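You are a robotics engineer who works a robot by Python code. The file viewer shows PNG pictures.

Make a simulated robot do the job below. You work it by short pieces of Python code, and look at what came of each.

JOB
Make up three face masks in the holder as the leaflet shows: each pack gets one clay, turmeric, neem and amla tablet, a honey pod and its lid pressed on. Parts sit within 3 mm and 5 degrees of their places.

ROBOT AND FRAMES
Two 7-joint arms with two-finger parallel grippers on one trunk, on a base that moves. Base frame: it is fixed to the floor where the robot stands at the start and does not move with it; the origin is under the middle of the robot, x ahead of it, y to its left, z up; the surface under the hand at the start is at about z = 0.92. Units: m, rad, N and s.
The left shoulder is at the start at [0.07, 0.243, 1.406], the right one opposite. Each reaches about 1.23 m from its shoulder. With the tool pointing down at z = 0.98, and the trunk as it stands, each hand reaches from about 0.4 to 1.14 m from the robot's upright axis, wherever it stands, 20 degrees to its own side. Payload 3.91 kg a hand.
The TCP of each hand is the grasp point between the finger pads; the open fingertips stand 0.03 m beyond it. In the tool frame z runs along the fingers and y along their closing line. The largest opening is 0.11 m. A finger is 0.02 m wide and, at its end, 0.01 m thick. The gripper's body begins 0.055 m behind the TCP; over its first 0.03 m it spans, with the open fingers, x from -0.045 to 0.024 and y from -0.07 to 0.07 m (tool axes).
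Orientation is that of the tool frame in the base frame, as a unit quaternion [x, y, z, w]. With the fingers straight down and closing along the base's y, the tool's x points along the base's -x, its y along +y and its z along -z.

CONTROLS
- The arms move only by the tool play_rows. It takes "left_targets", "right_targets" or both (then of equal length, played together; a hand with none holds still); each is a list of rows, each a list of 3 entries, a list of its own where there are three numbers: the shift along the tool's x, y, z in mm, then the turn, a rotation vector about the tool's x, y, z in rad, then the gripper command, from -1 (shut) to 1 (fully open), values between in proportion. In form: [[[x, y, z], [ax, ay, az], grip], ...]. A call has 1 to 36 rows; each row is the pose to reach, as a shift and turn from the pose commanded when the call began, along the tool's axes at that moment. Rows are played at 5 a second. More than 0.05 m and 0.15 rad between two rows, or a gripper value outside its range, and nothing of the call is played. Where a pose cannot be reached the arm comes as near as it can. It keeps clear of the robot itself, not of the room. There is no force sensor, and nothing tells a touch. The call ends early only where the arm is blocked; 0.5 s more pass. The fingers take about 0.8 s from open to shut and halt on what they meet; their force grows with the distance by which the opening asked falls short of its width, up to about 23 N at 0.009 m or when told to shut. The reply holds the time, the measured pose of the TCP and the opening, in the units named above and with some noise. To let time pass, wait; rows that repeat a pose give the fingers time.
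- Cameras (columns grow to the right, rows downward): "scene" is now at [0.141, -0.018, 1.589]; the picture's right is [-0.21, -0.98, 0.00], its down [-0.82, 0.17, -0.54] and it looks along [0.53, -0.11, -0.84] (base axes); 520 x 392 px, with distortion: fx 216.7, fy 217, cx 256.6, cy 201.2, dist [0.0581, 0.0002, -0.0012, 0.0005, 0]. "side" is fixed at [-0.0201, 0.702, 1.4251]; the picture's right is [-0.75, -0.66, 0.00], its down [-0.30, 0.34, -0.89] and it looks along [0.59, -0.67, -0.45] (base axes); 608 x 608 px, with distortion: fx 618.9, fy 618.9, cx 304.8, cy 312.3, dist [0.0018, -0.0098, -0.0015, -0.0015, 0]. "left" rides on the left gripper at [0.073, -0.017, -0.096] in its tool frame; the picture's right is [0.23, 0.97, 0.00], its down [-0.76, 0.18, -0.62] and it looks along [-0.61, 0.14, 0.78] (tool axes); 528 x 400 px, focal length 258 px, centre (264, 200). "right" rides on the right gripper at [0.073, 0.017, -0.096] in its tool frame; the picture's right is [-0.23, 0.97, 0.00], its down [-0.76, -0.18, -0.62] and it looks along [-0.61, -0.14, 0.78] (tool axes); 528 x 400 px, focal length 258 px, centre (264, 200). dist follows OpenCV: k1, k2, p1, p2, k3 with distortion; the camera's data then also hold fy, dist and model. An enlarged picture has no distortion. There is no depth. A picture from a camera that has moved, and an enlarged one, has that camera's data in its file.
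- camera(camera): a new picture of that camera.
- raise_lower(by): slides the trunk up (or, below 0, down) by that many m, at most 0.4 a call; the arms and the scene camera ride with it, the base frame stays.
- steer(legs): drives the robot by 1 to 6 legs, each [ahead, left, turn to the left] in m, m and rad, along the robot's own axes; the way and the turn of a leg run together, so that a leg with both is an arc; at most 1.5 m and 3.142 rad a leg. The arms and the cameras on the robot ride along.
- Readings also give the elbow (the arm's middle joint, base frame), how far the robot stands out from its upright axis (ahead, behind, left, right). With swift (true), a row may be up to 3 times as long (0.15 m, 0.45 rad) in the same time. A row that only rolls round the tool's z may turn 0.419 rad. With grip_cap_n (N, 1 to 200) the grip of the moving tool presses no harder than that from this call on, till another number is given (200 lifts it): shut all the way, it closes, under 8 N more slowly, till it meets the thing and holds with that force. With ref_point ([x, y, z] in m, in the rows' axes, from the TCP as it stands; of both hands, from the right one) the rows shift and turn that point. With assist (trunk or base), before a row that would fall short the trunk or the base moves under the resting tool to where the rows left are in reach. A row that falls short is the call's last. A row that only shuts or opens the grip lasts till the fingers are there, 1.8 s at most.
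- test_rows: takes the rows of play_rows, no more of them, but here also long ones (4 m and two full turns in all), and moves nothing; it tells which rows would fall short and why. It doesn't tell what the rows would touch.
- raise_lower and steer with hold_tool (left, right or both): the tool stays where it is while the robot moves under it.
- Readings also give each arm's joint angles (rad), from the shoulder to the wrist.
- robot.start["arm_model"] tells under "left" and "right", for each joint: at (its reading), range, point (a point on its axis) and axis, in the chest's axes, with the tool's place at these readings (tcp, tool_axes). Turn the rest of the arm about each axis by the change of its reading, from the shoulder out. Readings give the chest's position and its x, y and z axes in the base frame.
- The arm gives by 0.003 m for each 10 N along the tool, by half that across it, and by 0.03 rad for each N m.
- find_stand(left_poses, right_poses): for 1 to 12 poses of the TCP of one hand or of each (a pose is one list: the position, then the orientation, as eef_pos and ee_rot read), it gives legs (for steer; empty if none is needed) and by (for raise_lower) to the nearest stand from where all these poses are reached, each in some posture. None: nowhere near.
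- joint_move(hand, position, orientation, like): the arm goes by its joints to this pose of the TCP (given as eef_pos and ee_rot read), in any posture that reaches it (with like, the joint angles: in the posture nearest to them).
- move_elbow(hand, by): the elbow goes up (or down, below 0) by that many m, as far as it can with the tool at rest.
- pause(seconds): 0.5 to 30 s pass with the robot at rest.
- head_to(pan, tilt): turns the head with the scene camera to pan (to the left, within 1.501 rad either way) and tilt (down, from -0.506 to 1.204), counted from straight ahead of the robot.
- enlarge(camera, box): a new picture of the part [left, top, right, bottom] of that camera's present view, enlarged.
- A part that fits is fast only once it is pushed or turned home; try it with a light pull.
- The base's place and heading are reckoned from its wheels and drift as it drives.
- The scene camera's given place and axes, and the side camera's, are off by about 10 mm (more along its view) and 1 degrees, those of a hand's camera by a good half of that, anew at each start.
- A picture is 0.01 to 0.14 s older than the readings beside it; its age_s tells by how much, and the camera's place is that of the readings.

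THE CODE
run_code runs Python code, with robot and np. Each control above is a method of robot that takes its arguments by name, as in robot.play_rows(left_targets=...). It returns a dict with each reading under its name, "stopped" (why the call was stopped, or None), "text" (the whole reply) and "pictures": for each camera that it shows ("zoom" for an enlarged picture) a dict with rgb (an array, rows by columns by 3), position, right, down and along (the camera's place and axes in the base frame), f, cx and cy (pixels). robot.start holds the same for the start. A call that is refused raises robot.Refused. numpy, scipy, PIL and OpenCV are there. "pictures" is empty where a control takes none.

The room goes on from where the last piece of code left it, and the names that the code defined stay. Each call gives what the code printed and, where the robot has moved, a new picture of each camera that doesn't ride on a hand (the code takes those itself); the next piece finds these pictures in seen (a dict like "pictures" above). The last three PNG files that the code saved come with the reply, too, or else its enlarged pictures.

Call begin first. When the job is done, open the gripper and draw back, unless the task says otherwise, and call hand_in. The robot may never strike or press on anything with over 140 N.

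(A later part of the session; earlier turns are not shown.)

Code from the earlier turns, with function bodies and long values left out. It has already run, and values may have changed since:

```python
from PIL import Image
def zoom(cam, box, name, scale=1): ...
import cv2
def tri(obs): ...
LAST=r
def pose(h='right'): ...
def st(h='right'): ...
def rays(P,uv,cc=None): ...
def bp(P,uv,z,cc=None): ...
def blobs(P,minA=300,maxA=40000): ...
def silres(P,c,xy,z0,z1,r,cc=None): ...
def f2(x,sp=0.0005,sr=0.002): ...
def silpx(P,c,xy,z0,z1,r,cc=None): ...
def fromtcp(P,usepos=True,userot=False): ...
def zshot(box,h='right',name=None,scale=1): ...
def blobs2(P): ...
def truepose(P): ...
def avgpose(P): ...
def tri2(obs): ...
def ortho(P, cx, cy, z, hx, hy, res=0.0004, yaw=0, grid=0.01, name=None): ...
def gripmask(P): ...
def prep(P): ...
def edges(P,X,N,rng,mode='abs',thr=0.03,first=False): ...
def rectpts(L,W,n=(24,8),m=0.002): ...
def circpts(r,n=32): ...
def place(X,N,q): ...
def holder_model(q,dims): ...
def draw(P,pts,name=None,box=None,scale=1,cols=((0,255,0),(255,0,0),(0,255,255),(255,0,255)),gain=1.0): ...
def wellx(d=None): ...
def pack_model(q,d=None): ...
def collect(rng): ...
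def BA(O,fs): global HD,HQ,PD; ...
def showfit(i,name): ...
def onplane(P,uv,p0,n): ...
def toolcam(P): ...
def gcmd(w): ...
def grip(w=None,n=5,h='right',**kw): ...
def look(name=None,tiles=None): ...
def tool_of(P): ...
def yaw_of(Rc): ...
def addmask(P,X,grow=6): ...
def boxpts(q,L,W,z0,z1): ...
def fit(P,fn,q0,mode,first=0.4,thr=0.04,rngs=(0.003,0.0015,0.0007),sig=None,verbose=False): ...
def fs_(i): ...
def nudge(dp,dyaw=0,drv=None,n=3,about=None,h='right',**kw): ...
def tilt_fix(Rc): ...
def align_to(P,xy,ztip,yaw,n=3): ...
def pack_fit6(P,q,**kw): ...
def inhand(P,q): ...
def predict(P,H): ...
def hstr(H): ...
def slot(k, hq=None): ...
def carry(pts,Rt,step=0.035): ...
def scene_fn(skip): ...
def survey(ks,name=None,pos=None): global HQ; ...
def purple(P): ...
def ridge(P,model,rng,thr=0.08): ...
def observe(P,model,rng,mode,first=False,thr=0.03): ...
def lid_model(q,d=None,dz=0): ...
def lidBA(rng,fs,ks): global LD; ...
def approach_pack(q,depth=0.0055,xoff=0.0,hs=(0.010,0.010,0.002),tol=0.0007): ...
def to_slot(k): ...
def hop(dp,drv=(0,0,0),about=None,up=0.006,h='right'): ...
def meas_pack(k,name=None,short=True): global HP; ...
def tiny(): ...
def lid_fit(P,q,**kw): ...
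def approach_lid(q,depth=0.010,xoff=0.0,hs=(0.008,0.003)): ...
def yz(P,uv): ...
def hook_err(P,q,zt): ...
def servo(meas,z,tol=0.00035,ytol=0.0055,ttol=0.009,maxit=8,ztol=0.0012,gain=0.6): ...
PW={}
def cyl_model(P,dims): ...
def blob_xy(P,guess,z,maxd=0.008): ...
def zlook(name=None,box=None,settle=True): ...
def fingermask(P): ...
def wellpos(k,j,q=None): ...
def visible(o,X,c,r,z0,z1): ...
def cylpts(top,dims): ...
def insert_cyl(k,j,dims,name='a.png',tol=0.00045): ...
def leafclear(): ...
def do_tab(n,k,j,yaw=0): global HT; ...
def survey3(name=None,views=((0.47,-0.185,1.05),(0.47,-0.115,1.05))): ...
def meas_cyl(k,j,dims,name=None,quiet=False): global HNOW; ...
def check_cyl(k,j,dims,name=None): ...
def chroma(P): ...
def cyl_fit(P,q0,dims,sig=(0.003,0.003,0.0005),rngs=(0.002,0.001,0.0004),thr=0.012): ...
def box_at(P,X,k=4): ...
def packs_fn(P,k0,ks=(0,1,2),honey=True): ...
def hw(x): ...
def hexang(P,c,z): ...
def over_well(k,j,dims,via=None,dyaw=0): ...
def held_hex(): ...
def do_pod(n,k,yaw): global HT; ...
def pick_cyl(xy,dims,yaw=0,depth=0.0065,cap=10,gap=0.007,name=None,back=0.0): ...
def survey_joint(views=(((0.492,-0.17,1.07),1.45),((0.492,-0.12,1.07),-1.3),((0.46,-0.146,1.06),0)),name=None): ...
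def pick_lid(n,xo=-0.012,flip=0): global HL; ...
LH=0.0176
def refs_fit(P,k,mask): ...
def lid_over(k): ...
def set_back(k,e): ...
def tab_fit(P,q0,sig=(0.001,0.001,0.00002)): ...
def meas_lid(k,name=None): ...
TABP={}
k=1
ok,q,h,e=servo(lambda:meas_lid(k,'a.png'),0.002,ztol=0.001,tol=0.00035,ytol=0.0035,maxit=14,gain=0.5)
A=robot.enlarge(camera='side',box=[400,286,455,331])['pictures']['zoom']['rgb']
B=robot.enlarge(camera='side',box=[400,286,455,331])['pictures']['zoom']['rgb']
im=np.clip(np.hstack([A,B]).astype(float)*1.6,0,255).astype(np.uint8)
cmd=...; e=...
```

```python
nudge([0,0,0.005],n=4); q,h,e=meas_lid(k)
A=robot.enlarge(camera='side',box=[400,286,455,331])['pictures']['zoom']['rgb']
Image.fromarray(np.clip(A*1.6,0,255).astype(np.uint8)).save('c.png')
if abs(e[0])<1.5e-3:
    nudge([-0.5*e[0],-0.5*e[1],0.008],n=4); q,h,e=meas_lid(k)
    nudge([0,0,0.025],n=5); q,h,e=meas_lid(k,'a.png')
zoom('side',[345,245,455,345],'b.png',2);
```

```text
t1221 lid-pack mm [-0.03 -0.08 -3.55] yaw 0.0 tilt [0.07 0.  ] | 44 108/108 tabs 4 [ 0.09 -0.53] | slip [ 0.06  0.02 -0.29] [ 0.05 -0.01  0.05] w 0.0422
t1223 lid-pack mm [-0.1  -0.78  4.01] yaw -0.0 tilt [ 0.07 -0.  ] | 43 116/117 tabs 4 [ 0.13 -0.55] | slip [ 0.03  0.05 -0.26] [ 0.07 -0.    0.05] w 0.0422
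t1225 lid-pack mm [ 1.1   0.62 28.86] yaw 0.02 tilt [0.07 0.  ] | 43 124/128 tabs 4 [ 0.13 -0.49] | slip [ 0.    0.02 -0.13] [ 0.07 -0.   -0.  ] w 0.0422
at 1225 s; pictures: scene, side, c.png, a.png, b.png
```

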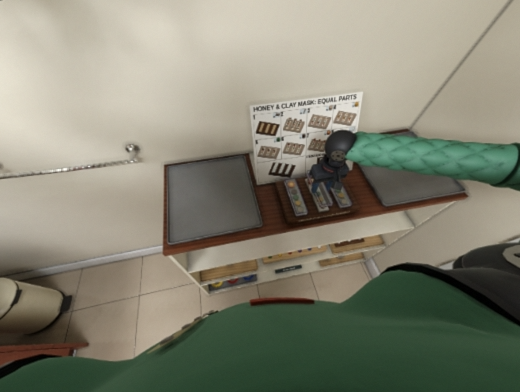

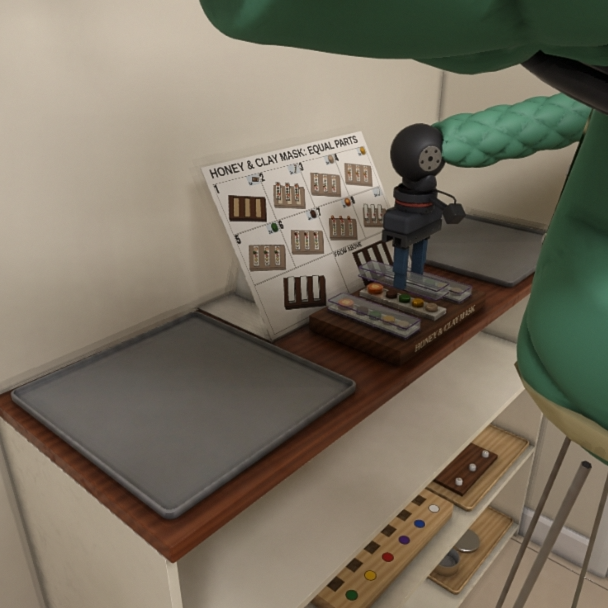

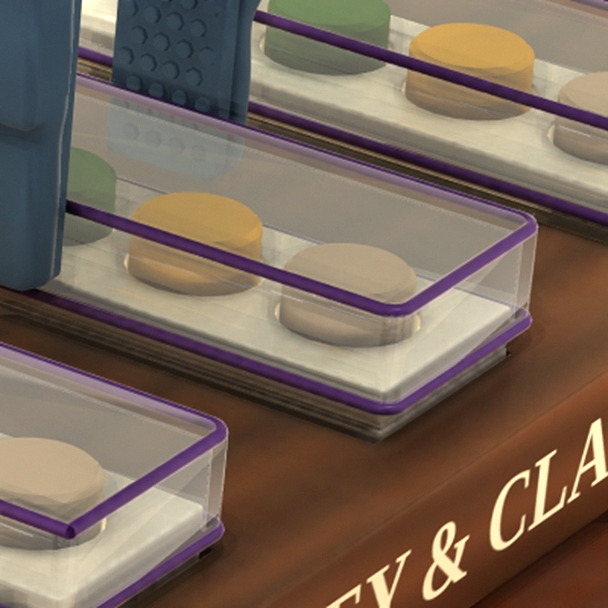

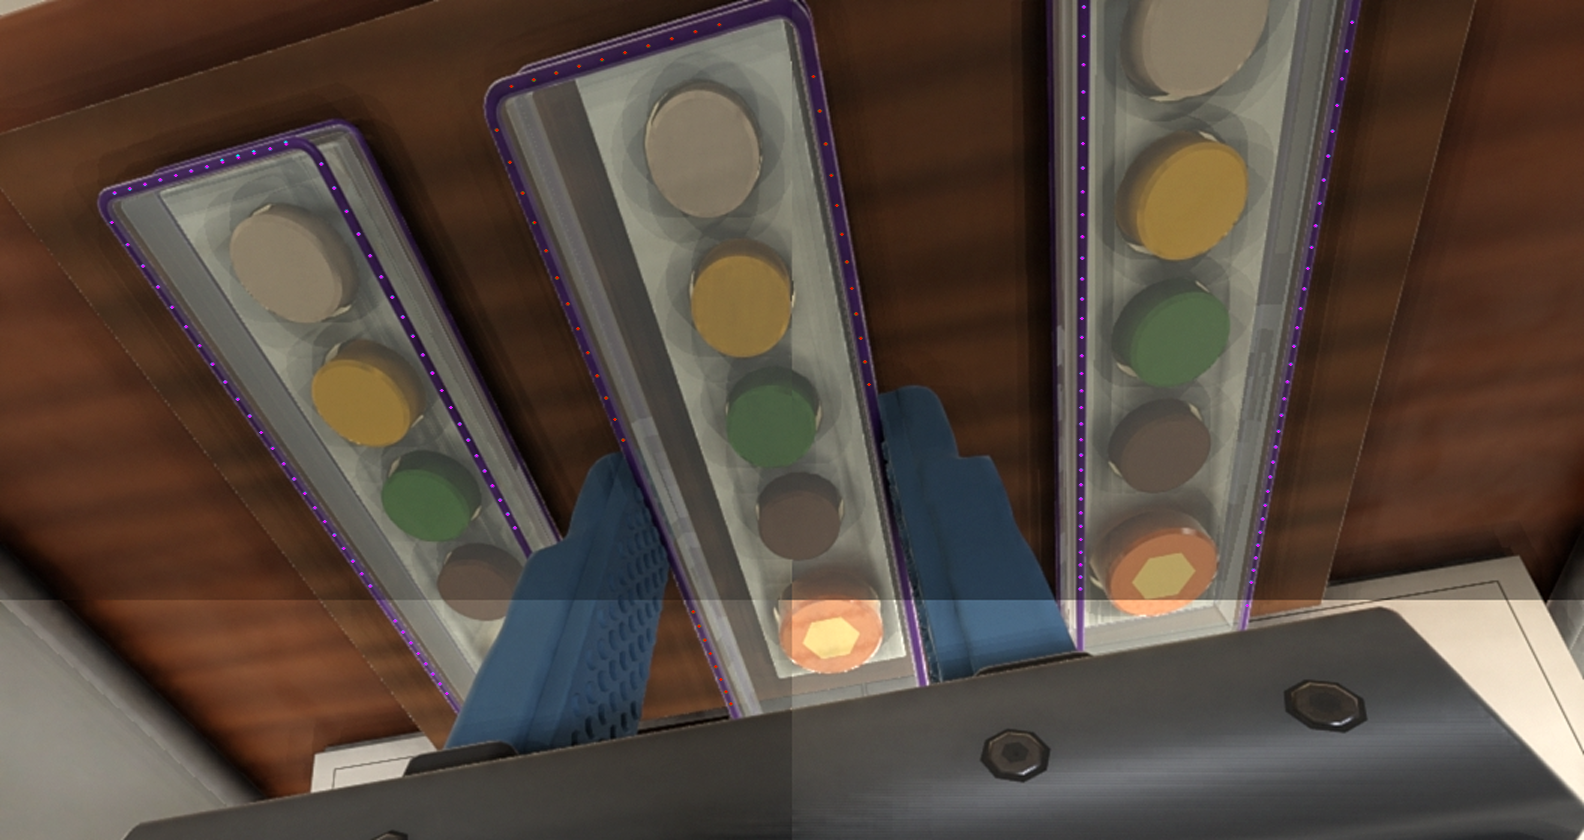

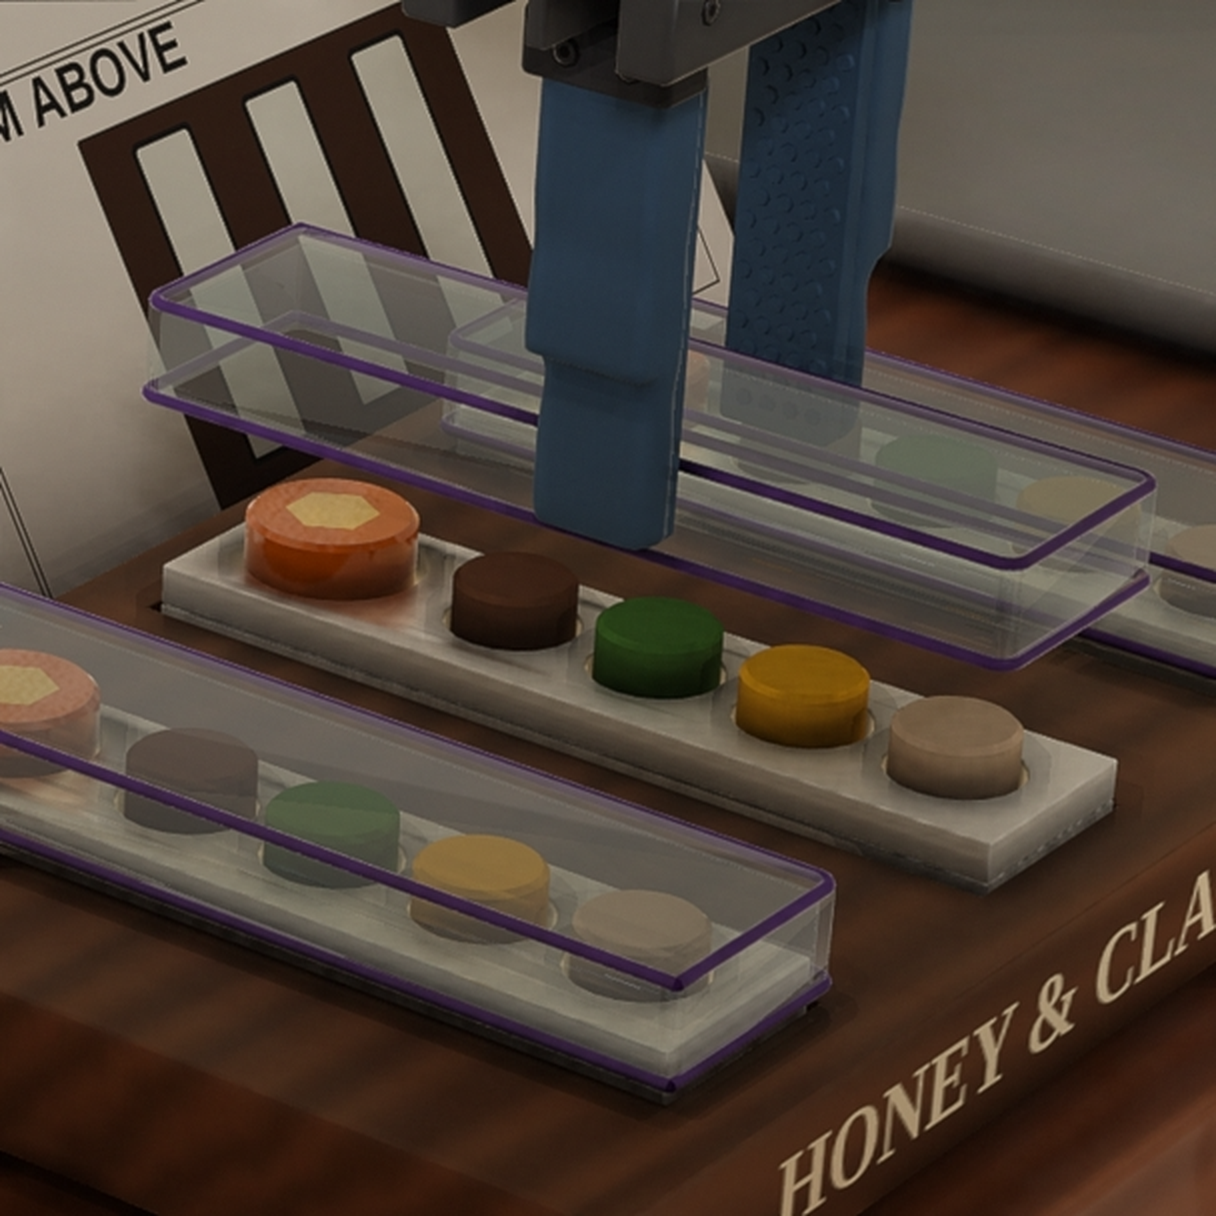

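```python
sh=np.array([0.00005,-0.00047,0])
PW[1][:3]+=sh
for key in TABP: TABP[key]=TABP[key]+sh
q,h,e=meas_lid(k)
nudge([-e[0],-e[1],0.008-e[2]],n=5)
ok,q,h,e=servo(lambda:meas_lid(k),0.0015,ztol=0.0008,tol=0.00035,ytol=0.0035,maxit=16,gain=0.5)
print(ok)
if ok:
    cmd=e[2]
    for dz in (0.002,0.0012,0.001,0.001,0.001,0.001):
        nudge([-0.3*e[0],-0.3*e[1],-dz],n=3); cmd-=dz
        q,h,e=meas_lid(k); print('  cmd',round(cmd*1000,1),'tcp',pose()[0])
        if e[2]-cmd>0.002: break
zoom('side',[345,255,455,345],'b.png',2);
```

```text
t1225 lid-pack mm [ 1.19  0.72 28.83] yaw 0.01 tilt [ 0.07 -0.  ] | 43 123/128 tabs 4 [ 0.3  -0.02] | slip [ 0.01  0.02 -0.12] [ 0.07 -0.    0.02] w 0.0422
t1227 lid-pack mm [-1.45 -1.26  7.97] yaw 0.01 tilt [ 0.07 -0.  ] | 43 119/119 tabs 4 [ 0.05 -0.04] | slip [ 0.02  0.04 -0.26] [ 0.08 -0.    0.01] w 0.0422
t1229 lid-pack mm [-1.31  0.1   1.79] yaw 0.01 tilt [0.07 0.  ] | 44 114/114 tabs 4 [ 0.05 -0.06] | slip [ 0.04  0.02 -0.23] [ 0.07 -0.    0.04] w 0.0422
t1230 lid-pack mm [-0.23  1.04  2.28] yaw 0.02 tilt [ 0.07 -0.01] | 43 113/113 tabs 4 [ 0.04 -0.05] | slip [ 0.04  0.04 -0.25] [ 0.07 -0.    0.07] w 0.0422
t1232 lid-pack mm [-0.13 -0.33  2.44] yaw 0.01 tilt [ 0.06 -0.02] | 43 114/115 tabs 4 [ 0.05 -0.03] | slip [ 0.03  0.02 -0.26] [ 0.07 -0.    0.06] w 0.0422
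t1233 lid-pack mm [0.3  0.47 1.59] yaw 0.0 tilt [ 0.07 -0.  ] | 43 110/112 tabs 4 [ 0.08 -0.05] | slip [ 0.04  0.03 -0.25] [ 0.08 -0.    0.07] w 0.0422
t1234 lid-pack mm [0.39 0.33 1.18] yaw 0.01 tilt [ 0.08 -0.  ] | 43 111/112 tabs 4 [ 0.07 -0.04] | slip [ 0.04  0.03 -0.24] [ 0.08 -0.    0.05] w 0.0422
t1236 lid-pack mm [ 0.31 -0.8   0.77] yaw 0.01 tilt [ 0.07 -0.02] | 43 110/111 tabs 4 [ 0.08 -0.05] | slip [ 0.04  0.03 -0.26] [ 0.07 -0.    0.08] w 0.0422
t1237 lid-pack mm [ 0.73 -0.08  2.  ] yaw 0.01 tilt [ 0.07 -0.01] | 43 114/116 tabs 4 [ 0.06 -0.07] | slip [ 0.04  0.02 -0.26] [ 0.08 -0.    0.04] w 0.0422
t1239 lid-pack mm [-0.14 -0.13  1.56] yaw 0.0 tilt [ 0.07 -0.01] | 43 113/114 tabs 4 [ 0.08 -0.06] | slip [ 0.03  0.01 -0.19] [ 0.06 -0.    0.08] w 0.0422
True
t1240 lid-pack mm [-0.73 -0.07 -0.36] yaw 0.01 tilt [ 0.07 -0.02] | 44 112/112 tabs 4 [ 0.02 -0.08] | slip [ 0.05  0.02 -0.29] [ 0.07 -0.01  0.06] w 0.0422
  cmd -0.4 tcp [ 0.4793 -0.1474  0.9934]
t1241 lid-pack mm [ 0.64  0.11 -0.99] yaw 0.01 tilt [ 0.07 -0.  ] | 44 110/111 tabs 4 [ 0.05 -0.05] | slip [ 0.05  0.03 -0.28] [ 0.08 -0.01  0.06] w 0.0422
  cmd -1.6 tcp [ 0.4802 -0.1466  0.9919]
t1243 lid-pack mm [-0.57 -0.11 -2.47] yaw 0.02 tilt [0.06 0.01] | 45 106/106 tabs 4 [-0.   -0.07] | slip [ 0.05  0.02 -0.27] [ 0.07 -0.01  0.07] w 0.0422
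  cmd -2.6 tcp [ 0.4796 -0.1471  0.9901]
t1244 lid-pack mm [-0.28  0.19 -3.33] yaw 0.02 tilt [0.06 0.02] | 43 108/108 tabs 4 [0.05 0.02] | slip [ 0.06  0.03 -0.29] [ 0.08 -0.01  0.04] w 0.0422
  cmd -3.6 tcp [ 0.4795 -0.1472  0.9894]
t1246 lid-pack mm [ 0.68 -0.3  -5.26] yaw 0.02 tilt [0.07 0.03] | 43 103/105 tabs 4 [0.37 0.05] | slip [ 0.06  0.03 -0.28] [ 0.1  -0.    0.03] w 0.0422
  cmd -4.6 tcp [ 0.4811 -0.1469  0.989 ]
t1247 lid-pack mm [ 0.66 -0.34 -5.28] yaw 0.03 tilt [0.06 0.04] | 43 102/105 tabs 4 [0.37 0.06] | slip [ 0.06  0.03 -0.3 ] [ 0.09 -0.01  0.04] w 0.0422
  cmd -5.6 tcp [ 0.4811 -0.1469  0.9889]
at 1247 s; pictures: scene, side, b.png
```

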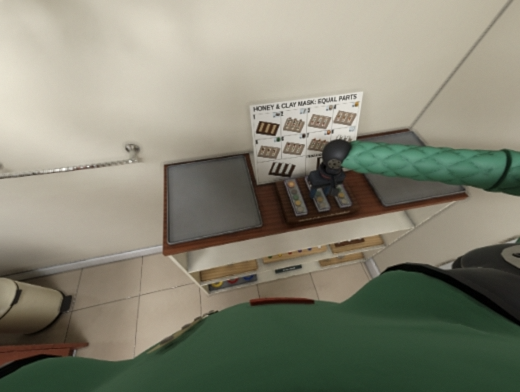

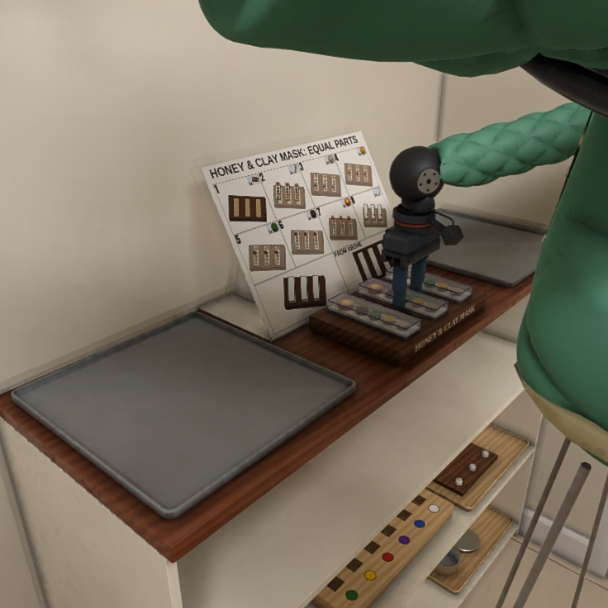

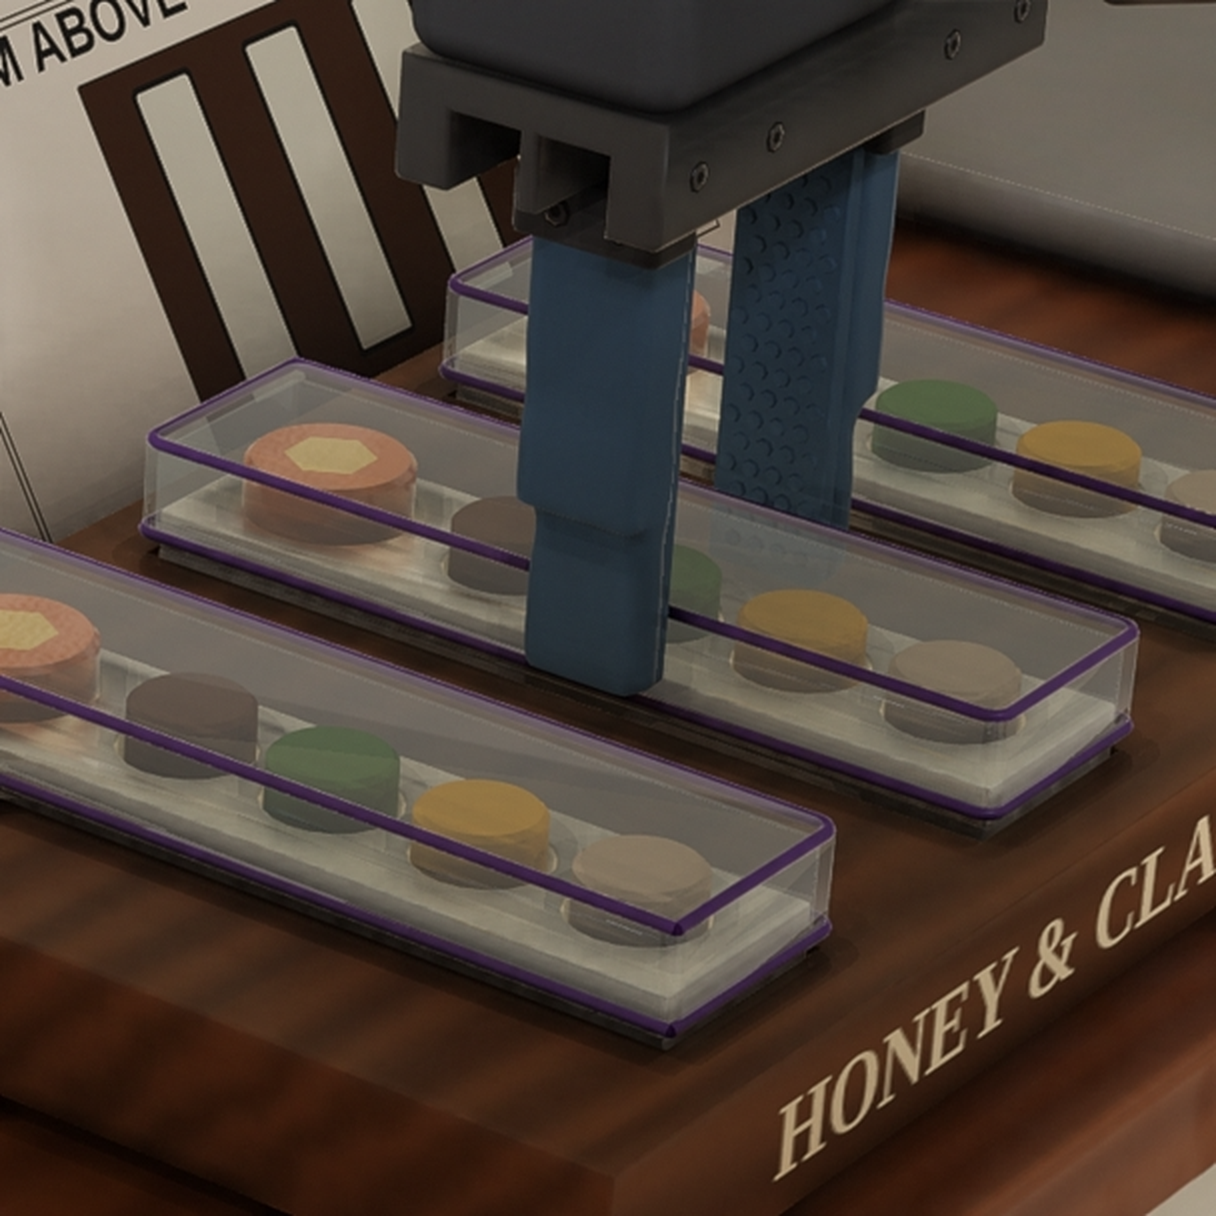

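```python
for dz in (0.001,0.0012,0.0015):
    nudge([-0.5*e[0],-0.3*e[1],-dz],n=3); cmd-=dz
    q,h,e=meas_lid(k); print('  cmd',round(cmd*1000,1),'tcp',pose()[0])
    if e[2]<-0.007: break
zoom('side',[345,255,455,345],'b.png',2);
```

```text
t1249 lid-pack mm [-0.31  0.11 -6.23] yaw 0.01 tilt [0.06 0.01] | 42 104/104 tabs 4 [0.35 0.11] | slip [ 0.07  0.02 -0.26] [ 0.09 -0.01  0.08] w 0.0422
  cmd -6.6 tcp [ 0.4801 -0.1462  0.9858]
t1250 lid-pack mm [-0.03 -0.02 -5.84] yaw -0.05 tilt [ 0.06 -0.05] | 43 105/105 tabs 4 [ 0.28 -0.15] | slip [ 0.06  0.04 -0.29] [ 0.09 -0.01  0.04] w 0.0422
  cmd -7.8 tcp [ 0.4803 -0.1465  0.9861]
t1252 lid-pack mm [-0.    0.   -5.86] yaw -0.05 tilt [-0.03 -0.04] | 43 105/105 tabs 4 [ 0.39 -0.1 ] | slip [ 0.06  0.03 -0.29] [ 0.09 -0.01  0.04] w 0.0422
  cmd -9.3 tcp [ 0.4804 -0.1464  0.9861]
at 1252 s; pictures: scene, side, b.png
```

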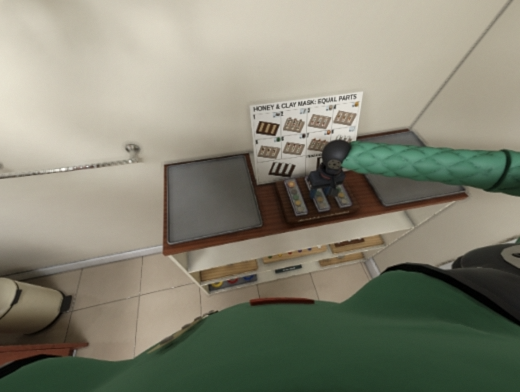

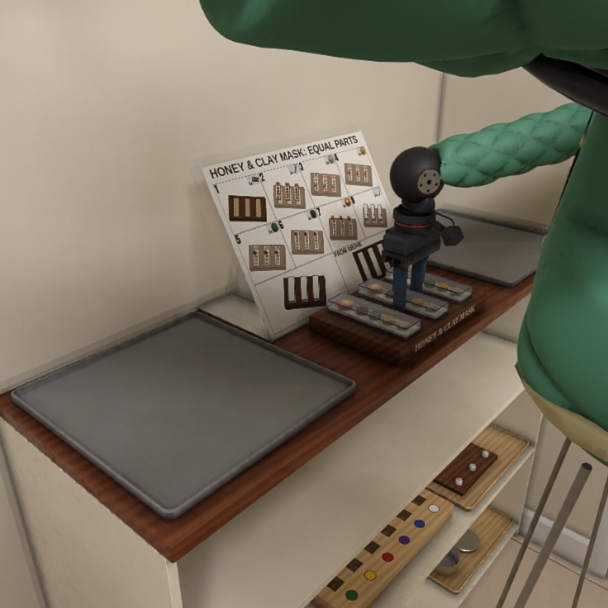

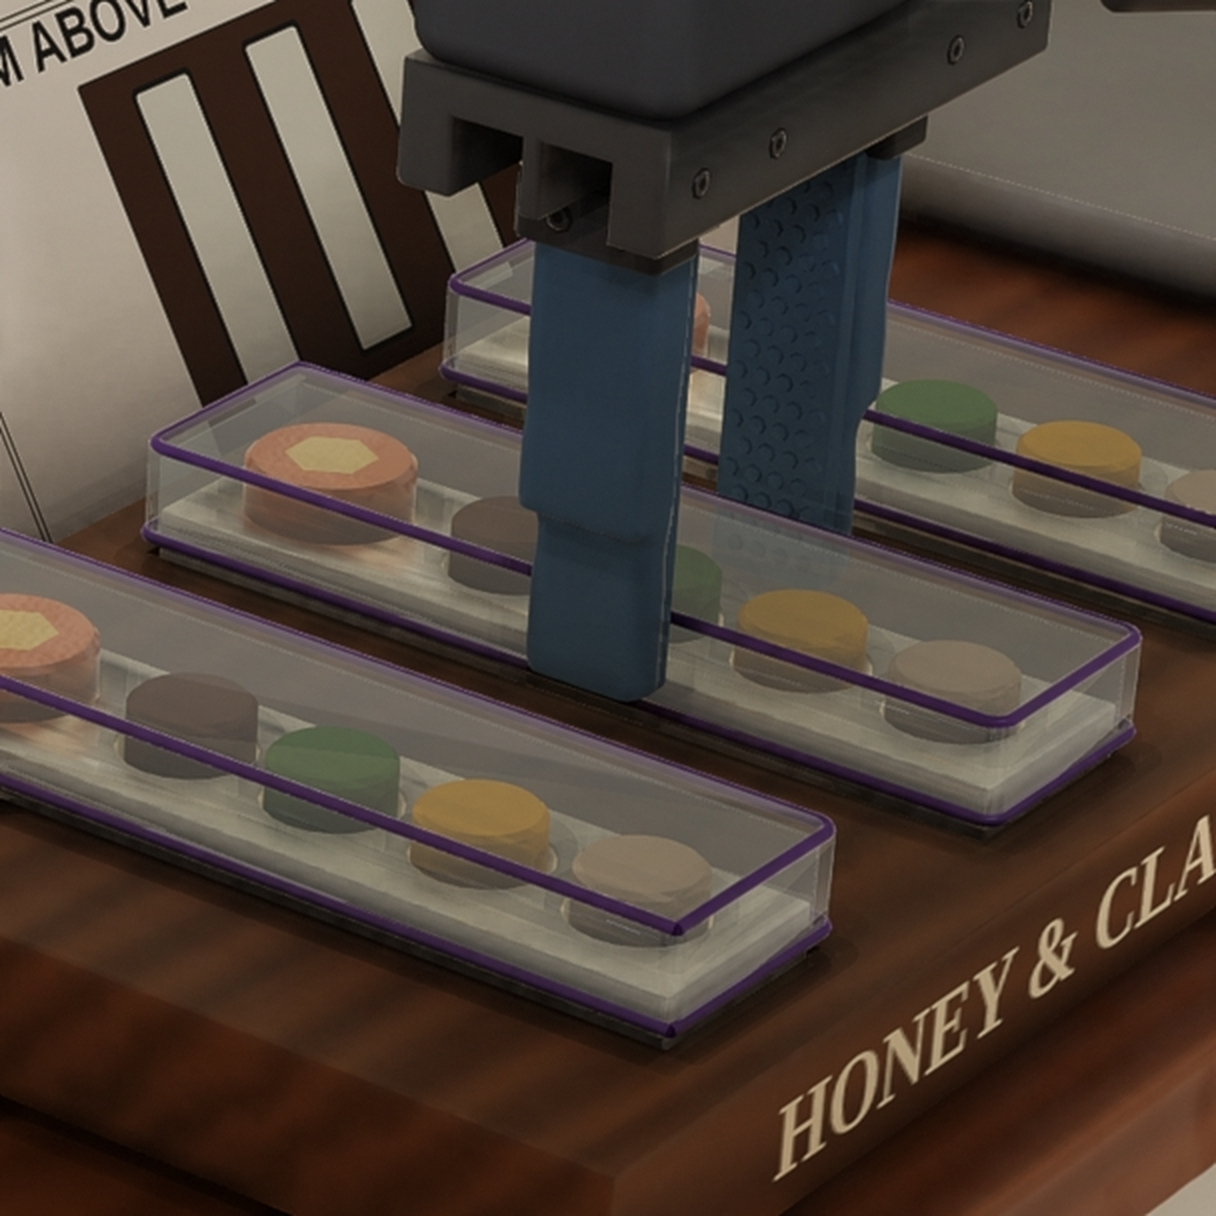

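```python
def corners(name='b.png'):
    ims=[]
    for c in ((406,336),(435,318),(459,299)):
        box=[c[0]-16,c[1]-18,c[0]+18,c[1]+8]
        a=np.mean([robot.enlarge(camera='side',box=box)['pictures']['zoom']['rgb'].astype(float) for _ in range(3)],axis=0)
        ims.append(np.clip(255*(a/255*1.6)**0.8,0,255).astype(np.uint8))
    Image.fromarray(np.hstack(ims)).save(name); return ims
ims=corners()
```

```text
at 1252 s; pictures: b.png
```

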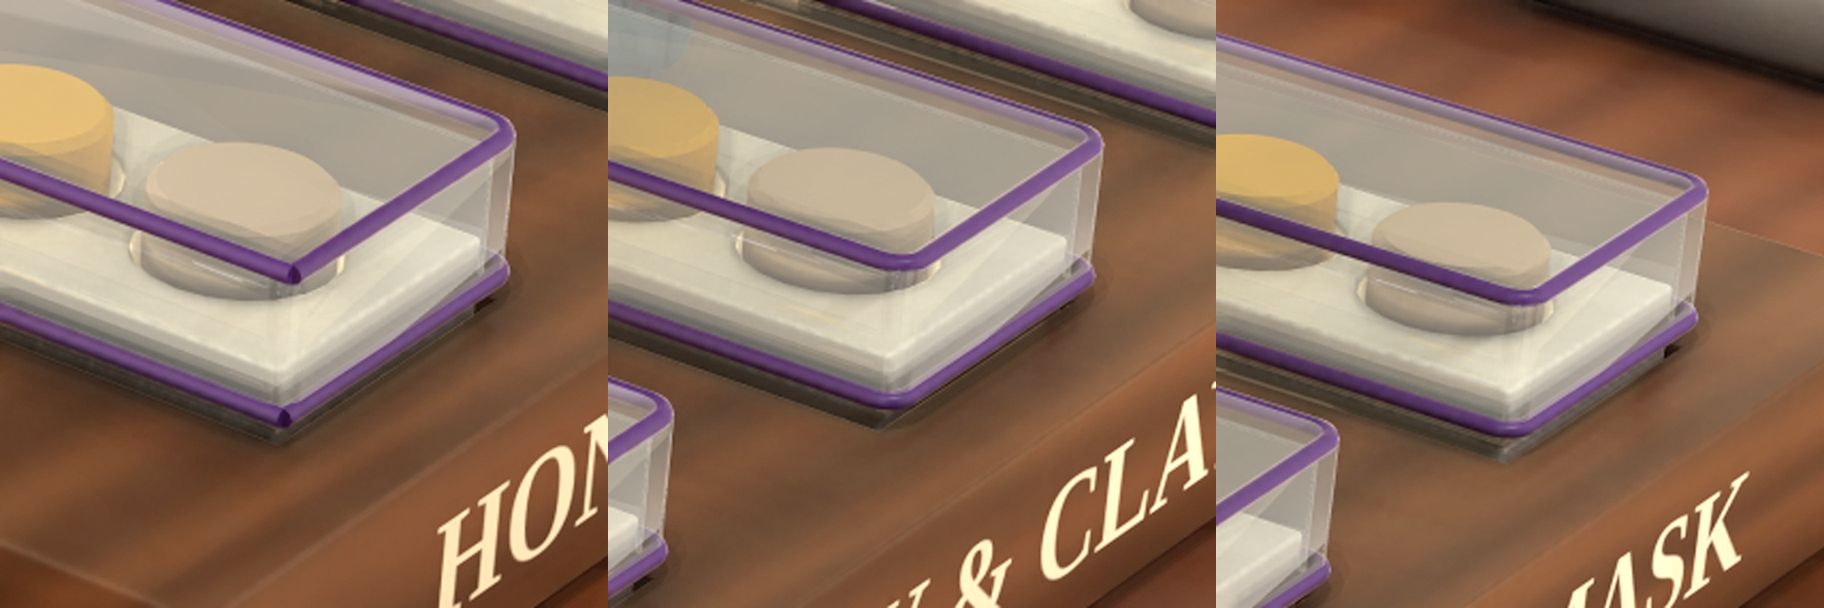

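```python
for dz in (-0.003,-0.0027,0.003,0.003,0.002):
    nudge([0,0,dz],n=4); cmd+=dz
    q,h,e=meas_lid(k); print('  cmd',round(cmd*1000,1),'tcp',pose()[0])
ims=corners()
```

```text
t1253 lid-pack mm [ 0.09  0.06 -5.96] yaw -0.03 tilt [-0.08 -0.06] | 43 105/105 tabs 4 [0.56 0.09] | slip [ 0.05  0.02 -0.3 ] [ 0.08 -0.01  0.07] w 0.0422
  cmd -12.3 tcp [ 0.4806 -0.1462  0.986 ]
t1255 lid-pack mm [ 0.19  0.12 -6.04] yaw -0.02 tilt [-0.14 -0.12] | 42 105/105 tabs 4 [0.7  0.45] | slip [ 0.06  0.03 -0.32] [ 0.1  -0.01  0.03] w 0.0422
  cmd -15.0 tcp [ 0.4812 -0.1468  0.9867]
t1256 lid-pack mm [ 0.25  0.14 -5.98] yaw 0.01 tilt [-0.01 -0.11] | 43 106/106 tabs 4 [0.95 0.41] | slip [ 0.05  0.03 -0.29] [ 0.09 -0.01  0.05] w 0.0422
  cmd -12.0 tcp [ 0.4815 -0.1469  0.9868]
t1258 lid-pack mm [ 0.08  0.12 -5.84] yaw 0.03 tilt [ 0.02 -0.07] | 42 105/105 tabs 4 [0.63 0.05] | slip [ 0.07  0.03 -0.29] [ 0.09 -0.01  0.04] w 0.0422
  cmd -9.0 tcp [ 0.481  -0.1473  0.9869]
t1260 lid-pack mm [ 0.01  0.   -5.26] yaw -0.15 tilt [ 0.13 -0.03] | 43 104/104 tabs 4 [ 0.17 -0.34] | slip [ 0.06  0.06 -0.38] [ 0.11 -0.01 -0.03] w 0.0422
  cmd -7.0 tcp [ 0.4807 -0.1468  0.9879]
at 1260 s; pictures: scene, side, b.png
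```

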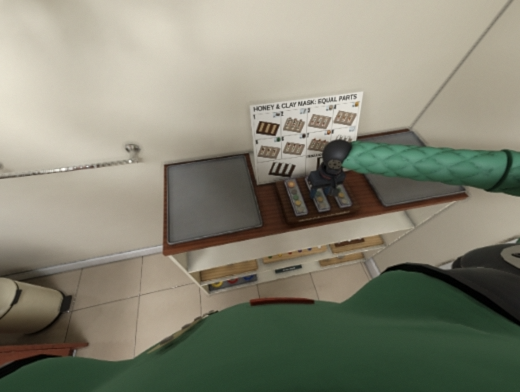

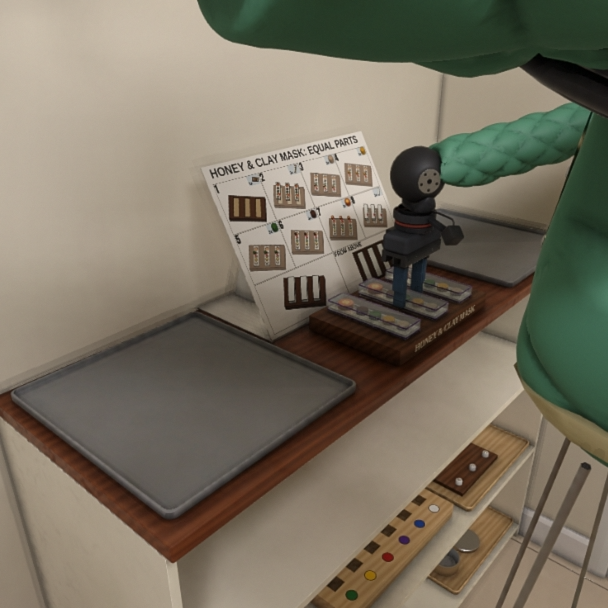

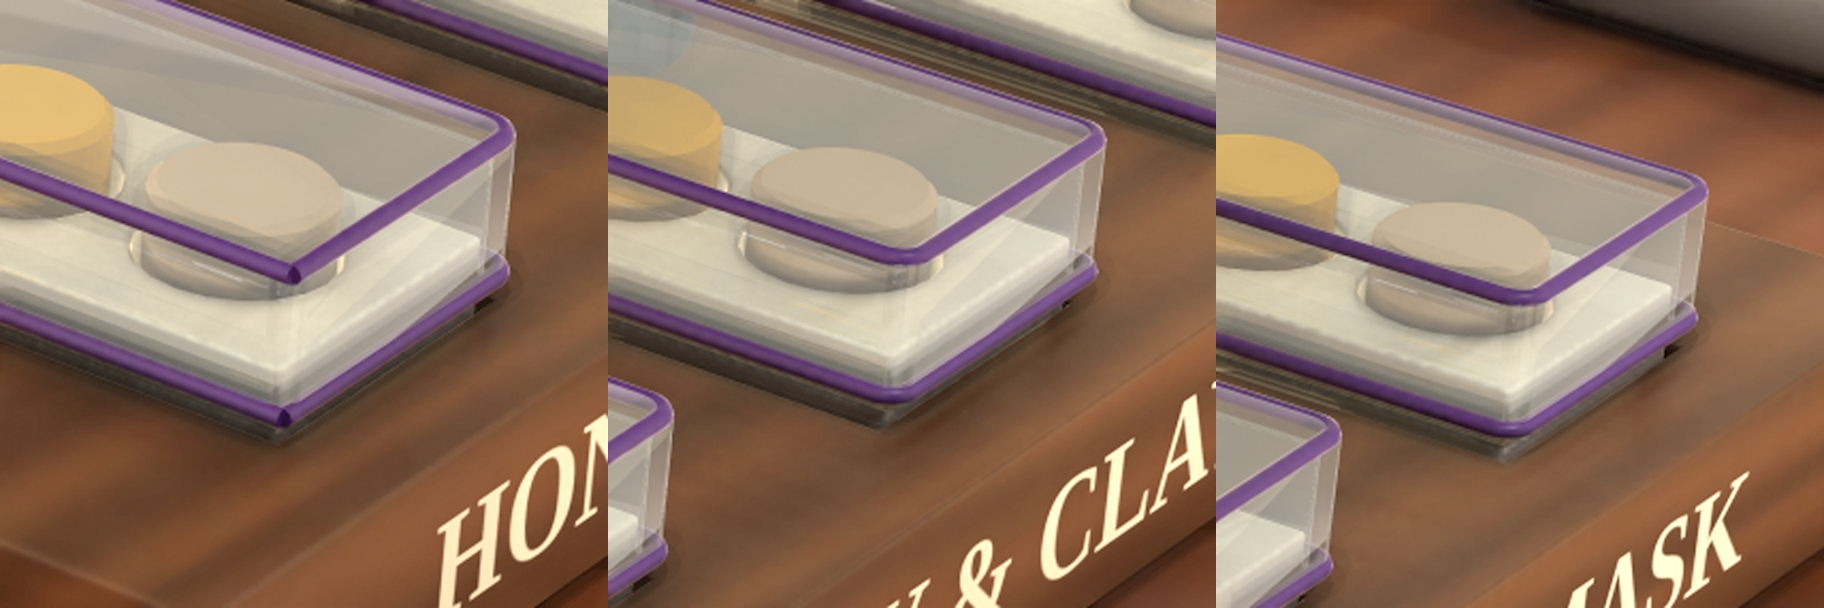

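```python
grip(0.054,n=6)
LW1=np.r_[PW[1][:2],PW[1][2]-0.005+LH,PW[1][3],0,0]
def free_lid():
    P=look(); q,i=lid_fit(P,LW1,sig=[0.002,0.002,0.002,0.01,0.003,0.01],rngs=(0.002,0.001,0.0006)); H=inhand(P,q)
    h,j=refs_fit(P,1,boxpts(q,0.160,0.044,-LH,0.001))
    print('lid vs pack ref',((q[:3]-h[:3]-[0,0,LH])*1000).round(2),np.degrees(q[3:]-h[3:]).round(2),'in hand',hstr(H),fs_(i),'w',LAST['right_width'])
    return q,H,h
q,H,h=free_lid()
ims=corners()
```

```text
lid vs pack ref [-0.05 -0.05 -5.13] [-0.05 -0.04  0.1 ] in hand [-12.16   0.55  17.59] rpy [-0.2   0.28 -0.48] n65 inl63 med0.11 w 0.0535
at 1262 s; pictures: scene, side, b.png
```

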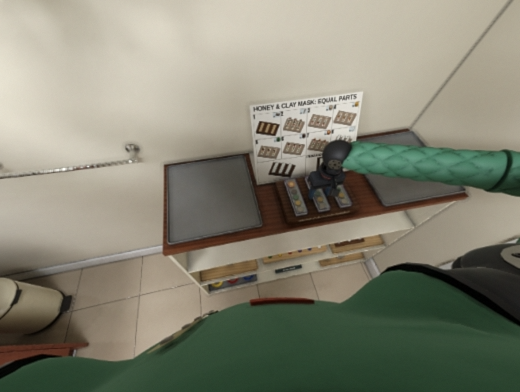

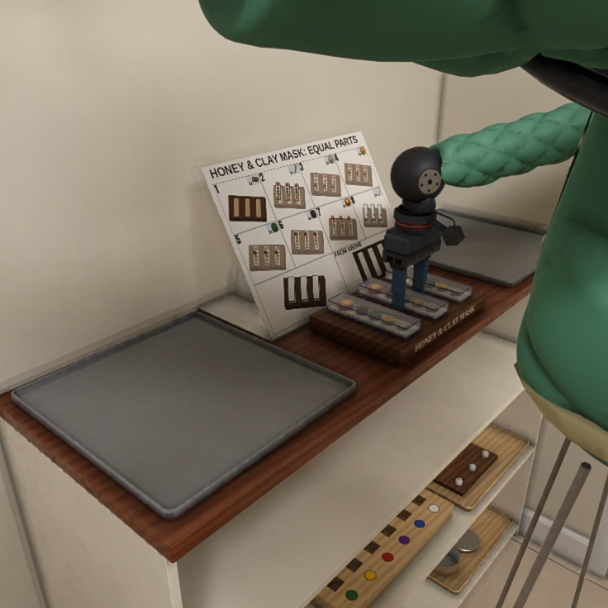

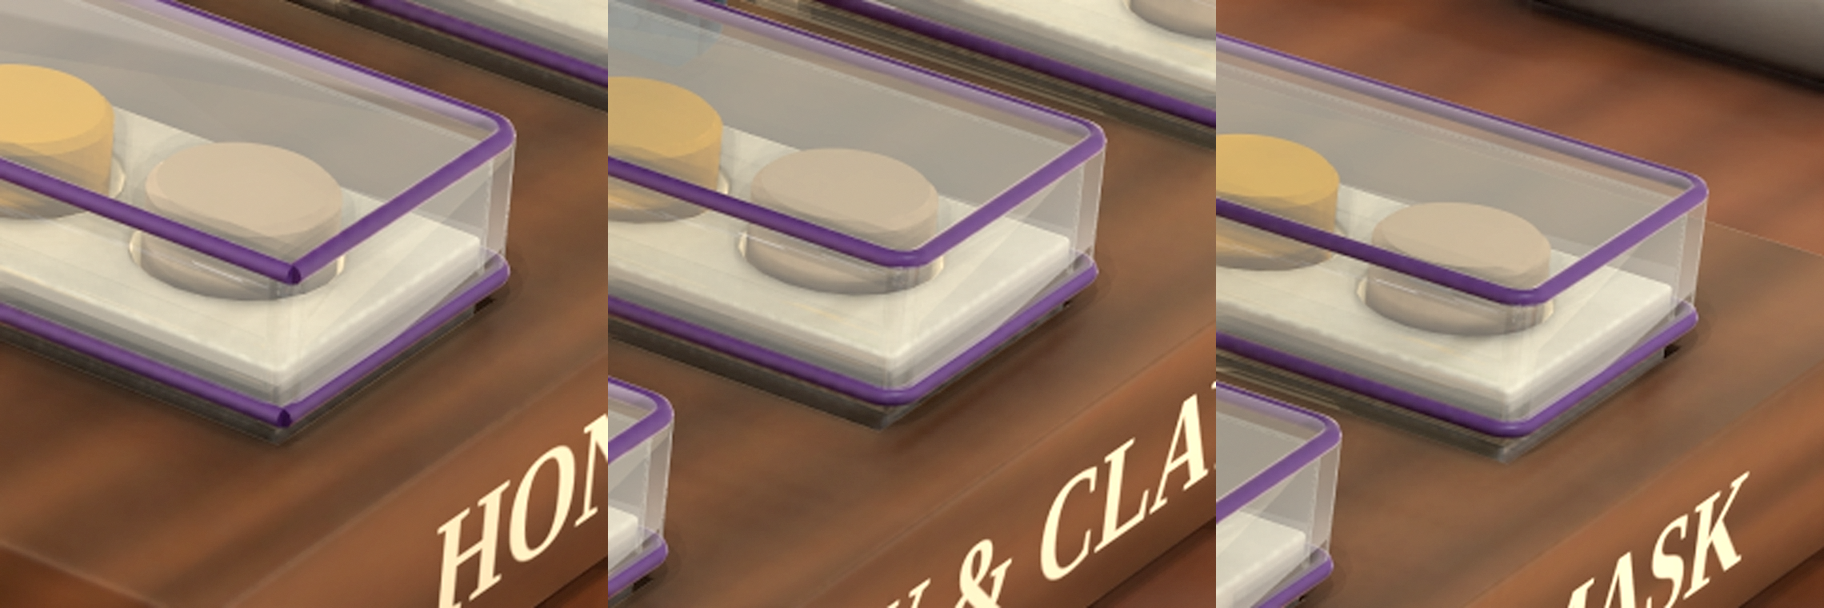

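```python
for it in range(10):
    P=look(); q,i=lid_fit(P,LW1,sig=[0.002,0.002,0.002,0.01,0.003,0.01],rngs=(0.002,0.001,0.0006))
    xy=q[:2]-0.010*np.array([np.cos(q[3]),np.sin(q[3])])+[0,0.0001]
    d,rv,tip=align_to(P,xy,q[2]-0.010,q[3]); print((d*1000).round(2),np.degrees(rv).round(2))
    if abs(d[1])<0.0003 and abs(d[0])<0.002 and abs(d[2])<0.0015 and np.abs(rv).max()<0.0035: break
    nudge(d*0.7,drv=rv*0.6,about=tip,n=3)
q,H,h=free_lid()
```

```text
[2.15 0.51 2.28] [-0.2   0.07 -0.47]
[ 0.25 -0.95  1.43] [ 0.32 -0.04  0.  ]
[0.47 0.74 1.2 ] [ 0.33 -0.09  0.02]
[-0.26 -0.44  0.35] [-0.27 -0.02  0.02]
[-0.11  0.73 -0.12] [-0.24 -0.08  0.03]
[ 0.2  -0.09 -0.07] [-0.36  0.04  0.04]
[ 0.06  0.37 -0.11] [0.07 0.17 0.01]
[-1.43  0.01 -0.12] [0.09 0.17 0.01]
lid vs pack ref [ 0.   -0.06 -5.08] [-0.07 -0.09  0.09] in hand [-8.6   0.15 19.94] rpy [0.09 0.33 0.  ] n63 inl63 med0.10 w 0.0535
at 1273 s; pictures: scene, side, 3142_zoom.png, 3143_zoom.png, 3144_zoom.png
```

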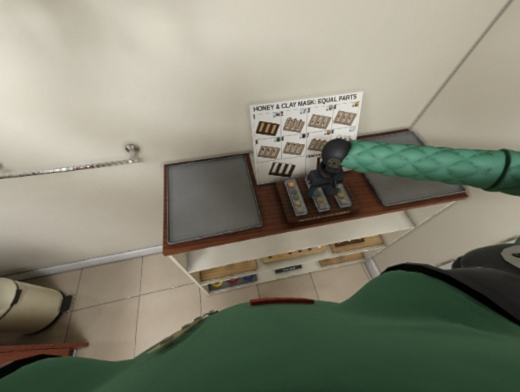

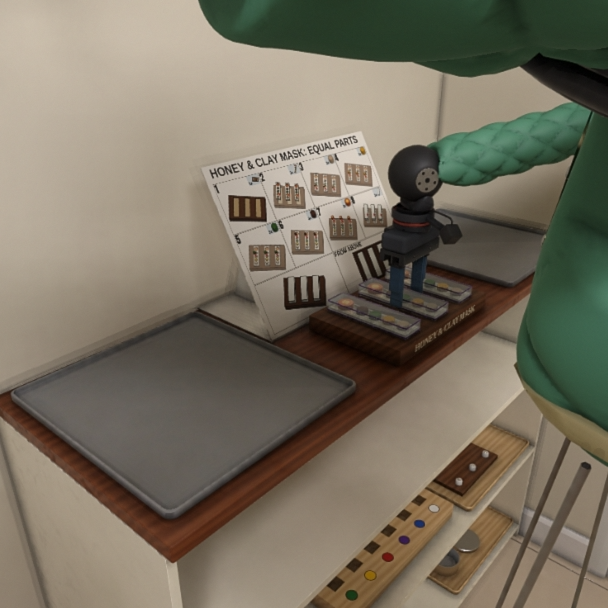

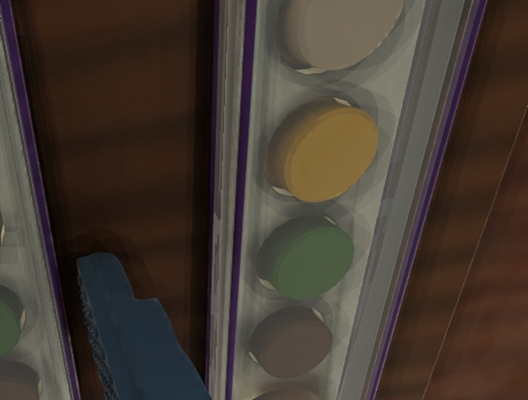

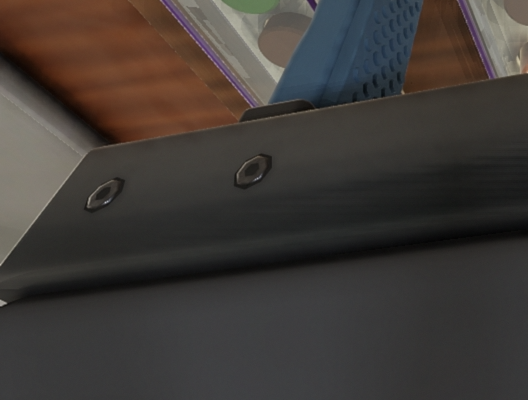

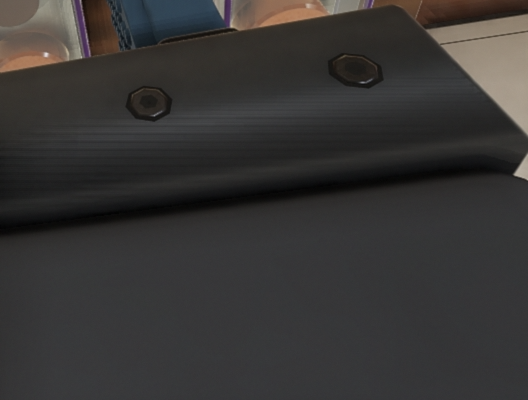

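```python
def corner1():
    c=(435,318); box=[c[0]-16,c[1]-18,c[0]+18,c[1]+8]
    a=np.mean([robot.enlarge(camera='side',box=box)['pictures']['zoom']['rgb'].astype(float) for _ in range(3)],axis=0)
    return np.clip(255*(a/255*1.6)**0.8,0,255).astype(np.uint8)
print(grip(None,n=7,grip_cap_n=6)); I=[corner1()]; q,H,h=free_lid()
for dz in (0.0012,0.0012):
    nudge([0,0,dz],n=4); q,H,h=free_lid(); I.append(corner1())
Image.fromarray(np.hstack(I)).save('b.png')
```

```text
0.0433
lid vs pack ref [ 0.15 -0.18 -5.04] [-0.11 -0.09 -0.  ] in hand [-9.38  0.26 19.45] rpy [-0.01  0.04 -0.01] n42 inl42 med0.11 w 0.0433
lid vs pack ref [ 0.57  0.47 -3.25] [-0.07 -0.07  0.05] in hand [-9.39  0.26 19.43] rpy [ 0.04  0.08 -0.02] n44 inl44 med0.09 w 0.0433
lid vs pack ref [ 0.21  0.84 -2.11] [-0.13 -0.08  0.09] in hand [-9.39  0.24 19.5 ] rpy [ 0.02  0.15 -0.05] n43 inl43 med0.07 w 0.0433
at 1279 s; pictures: scene, side, b.png
```

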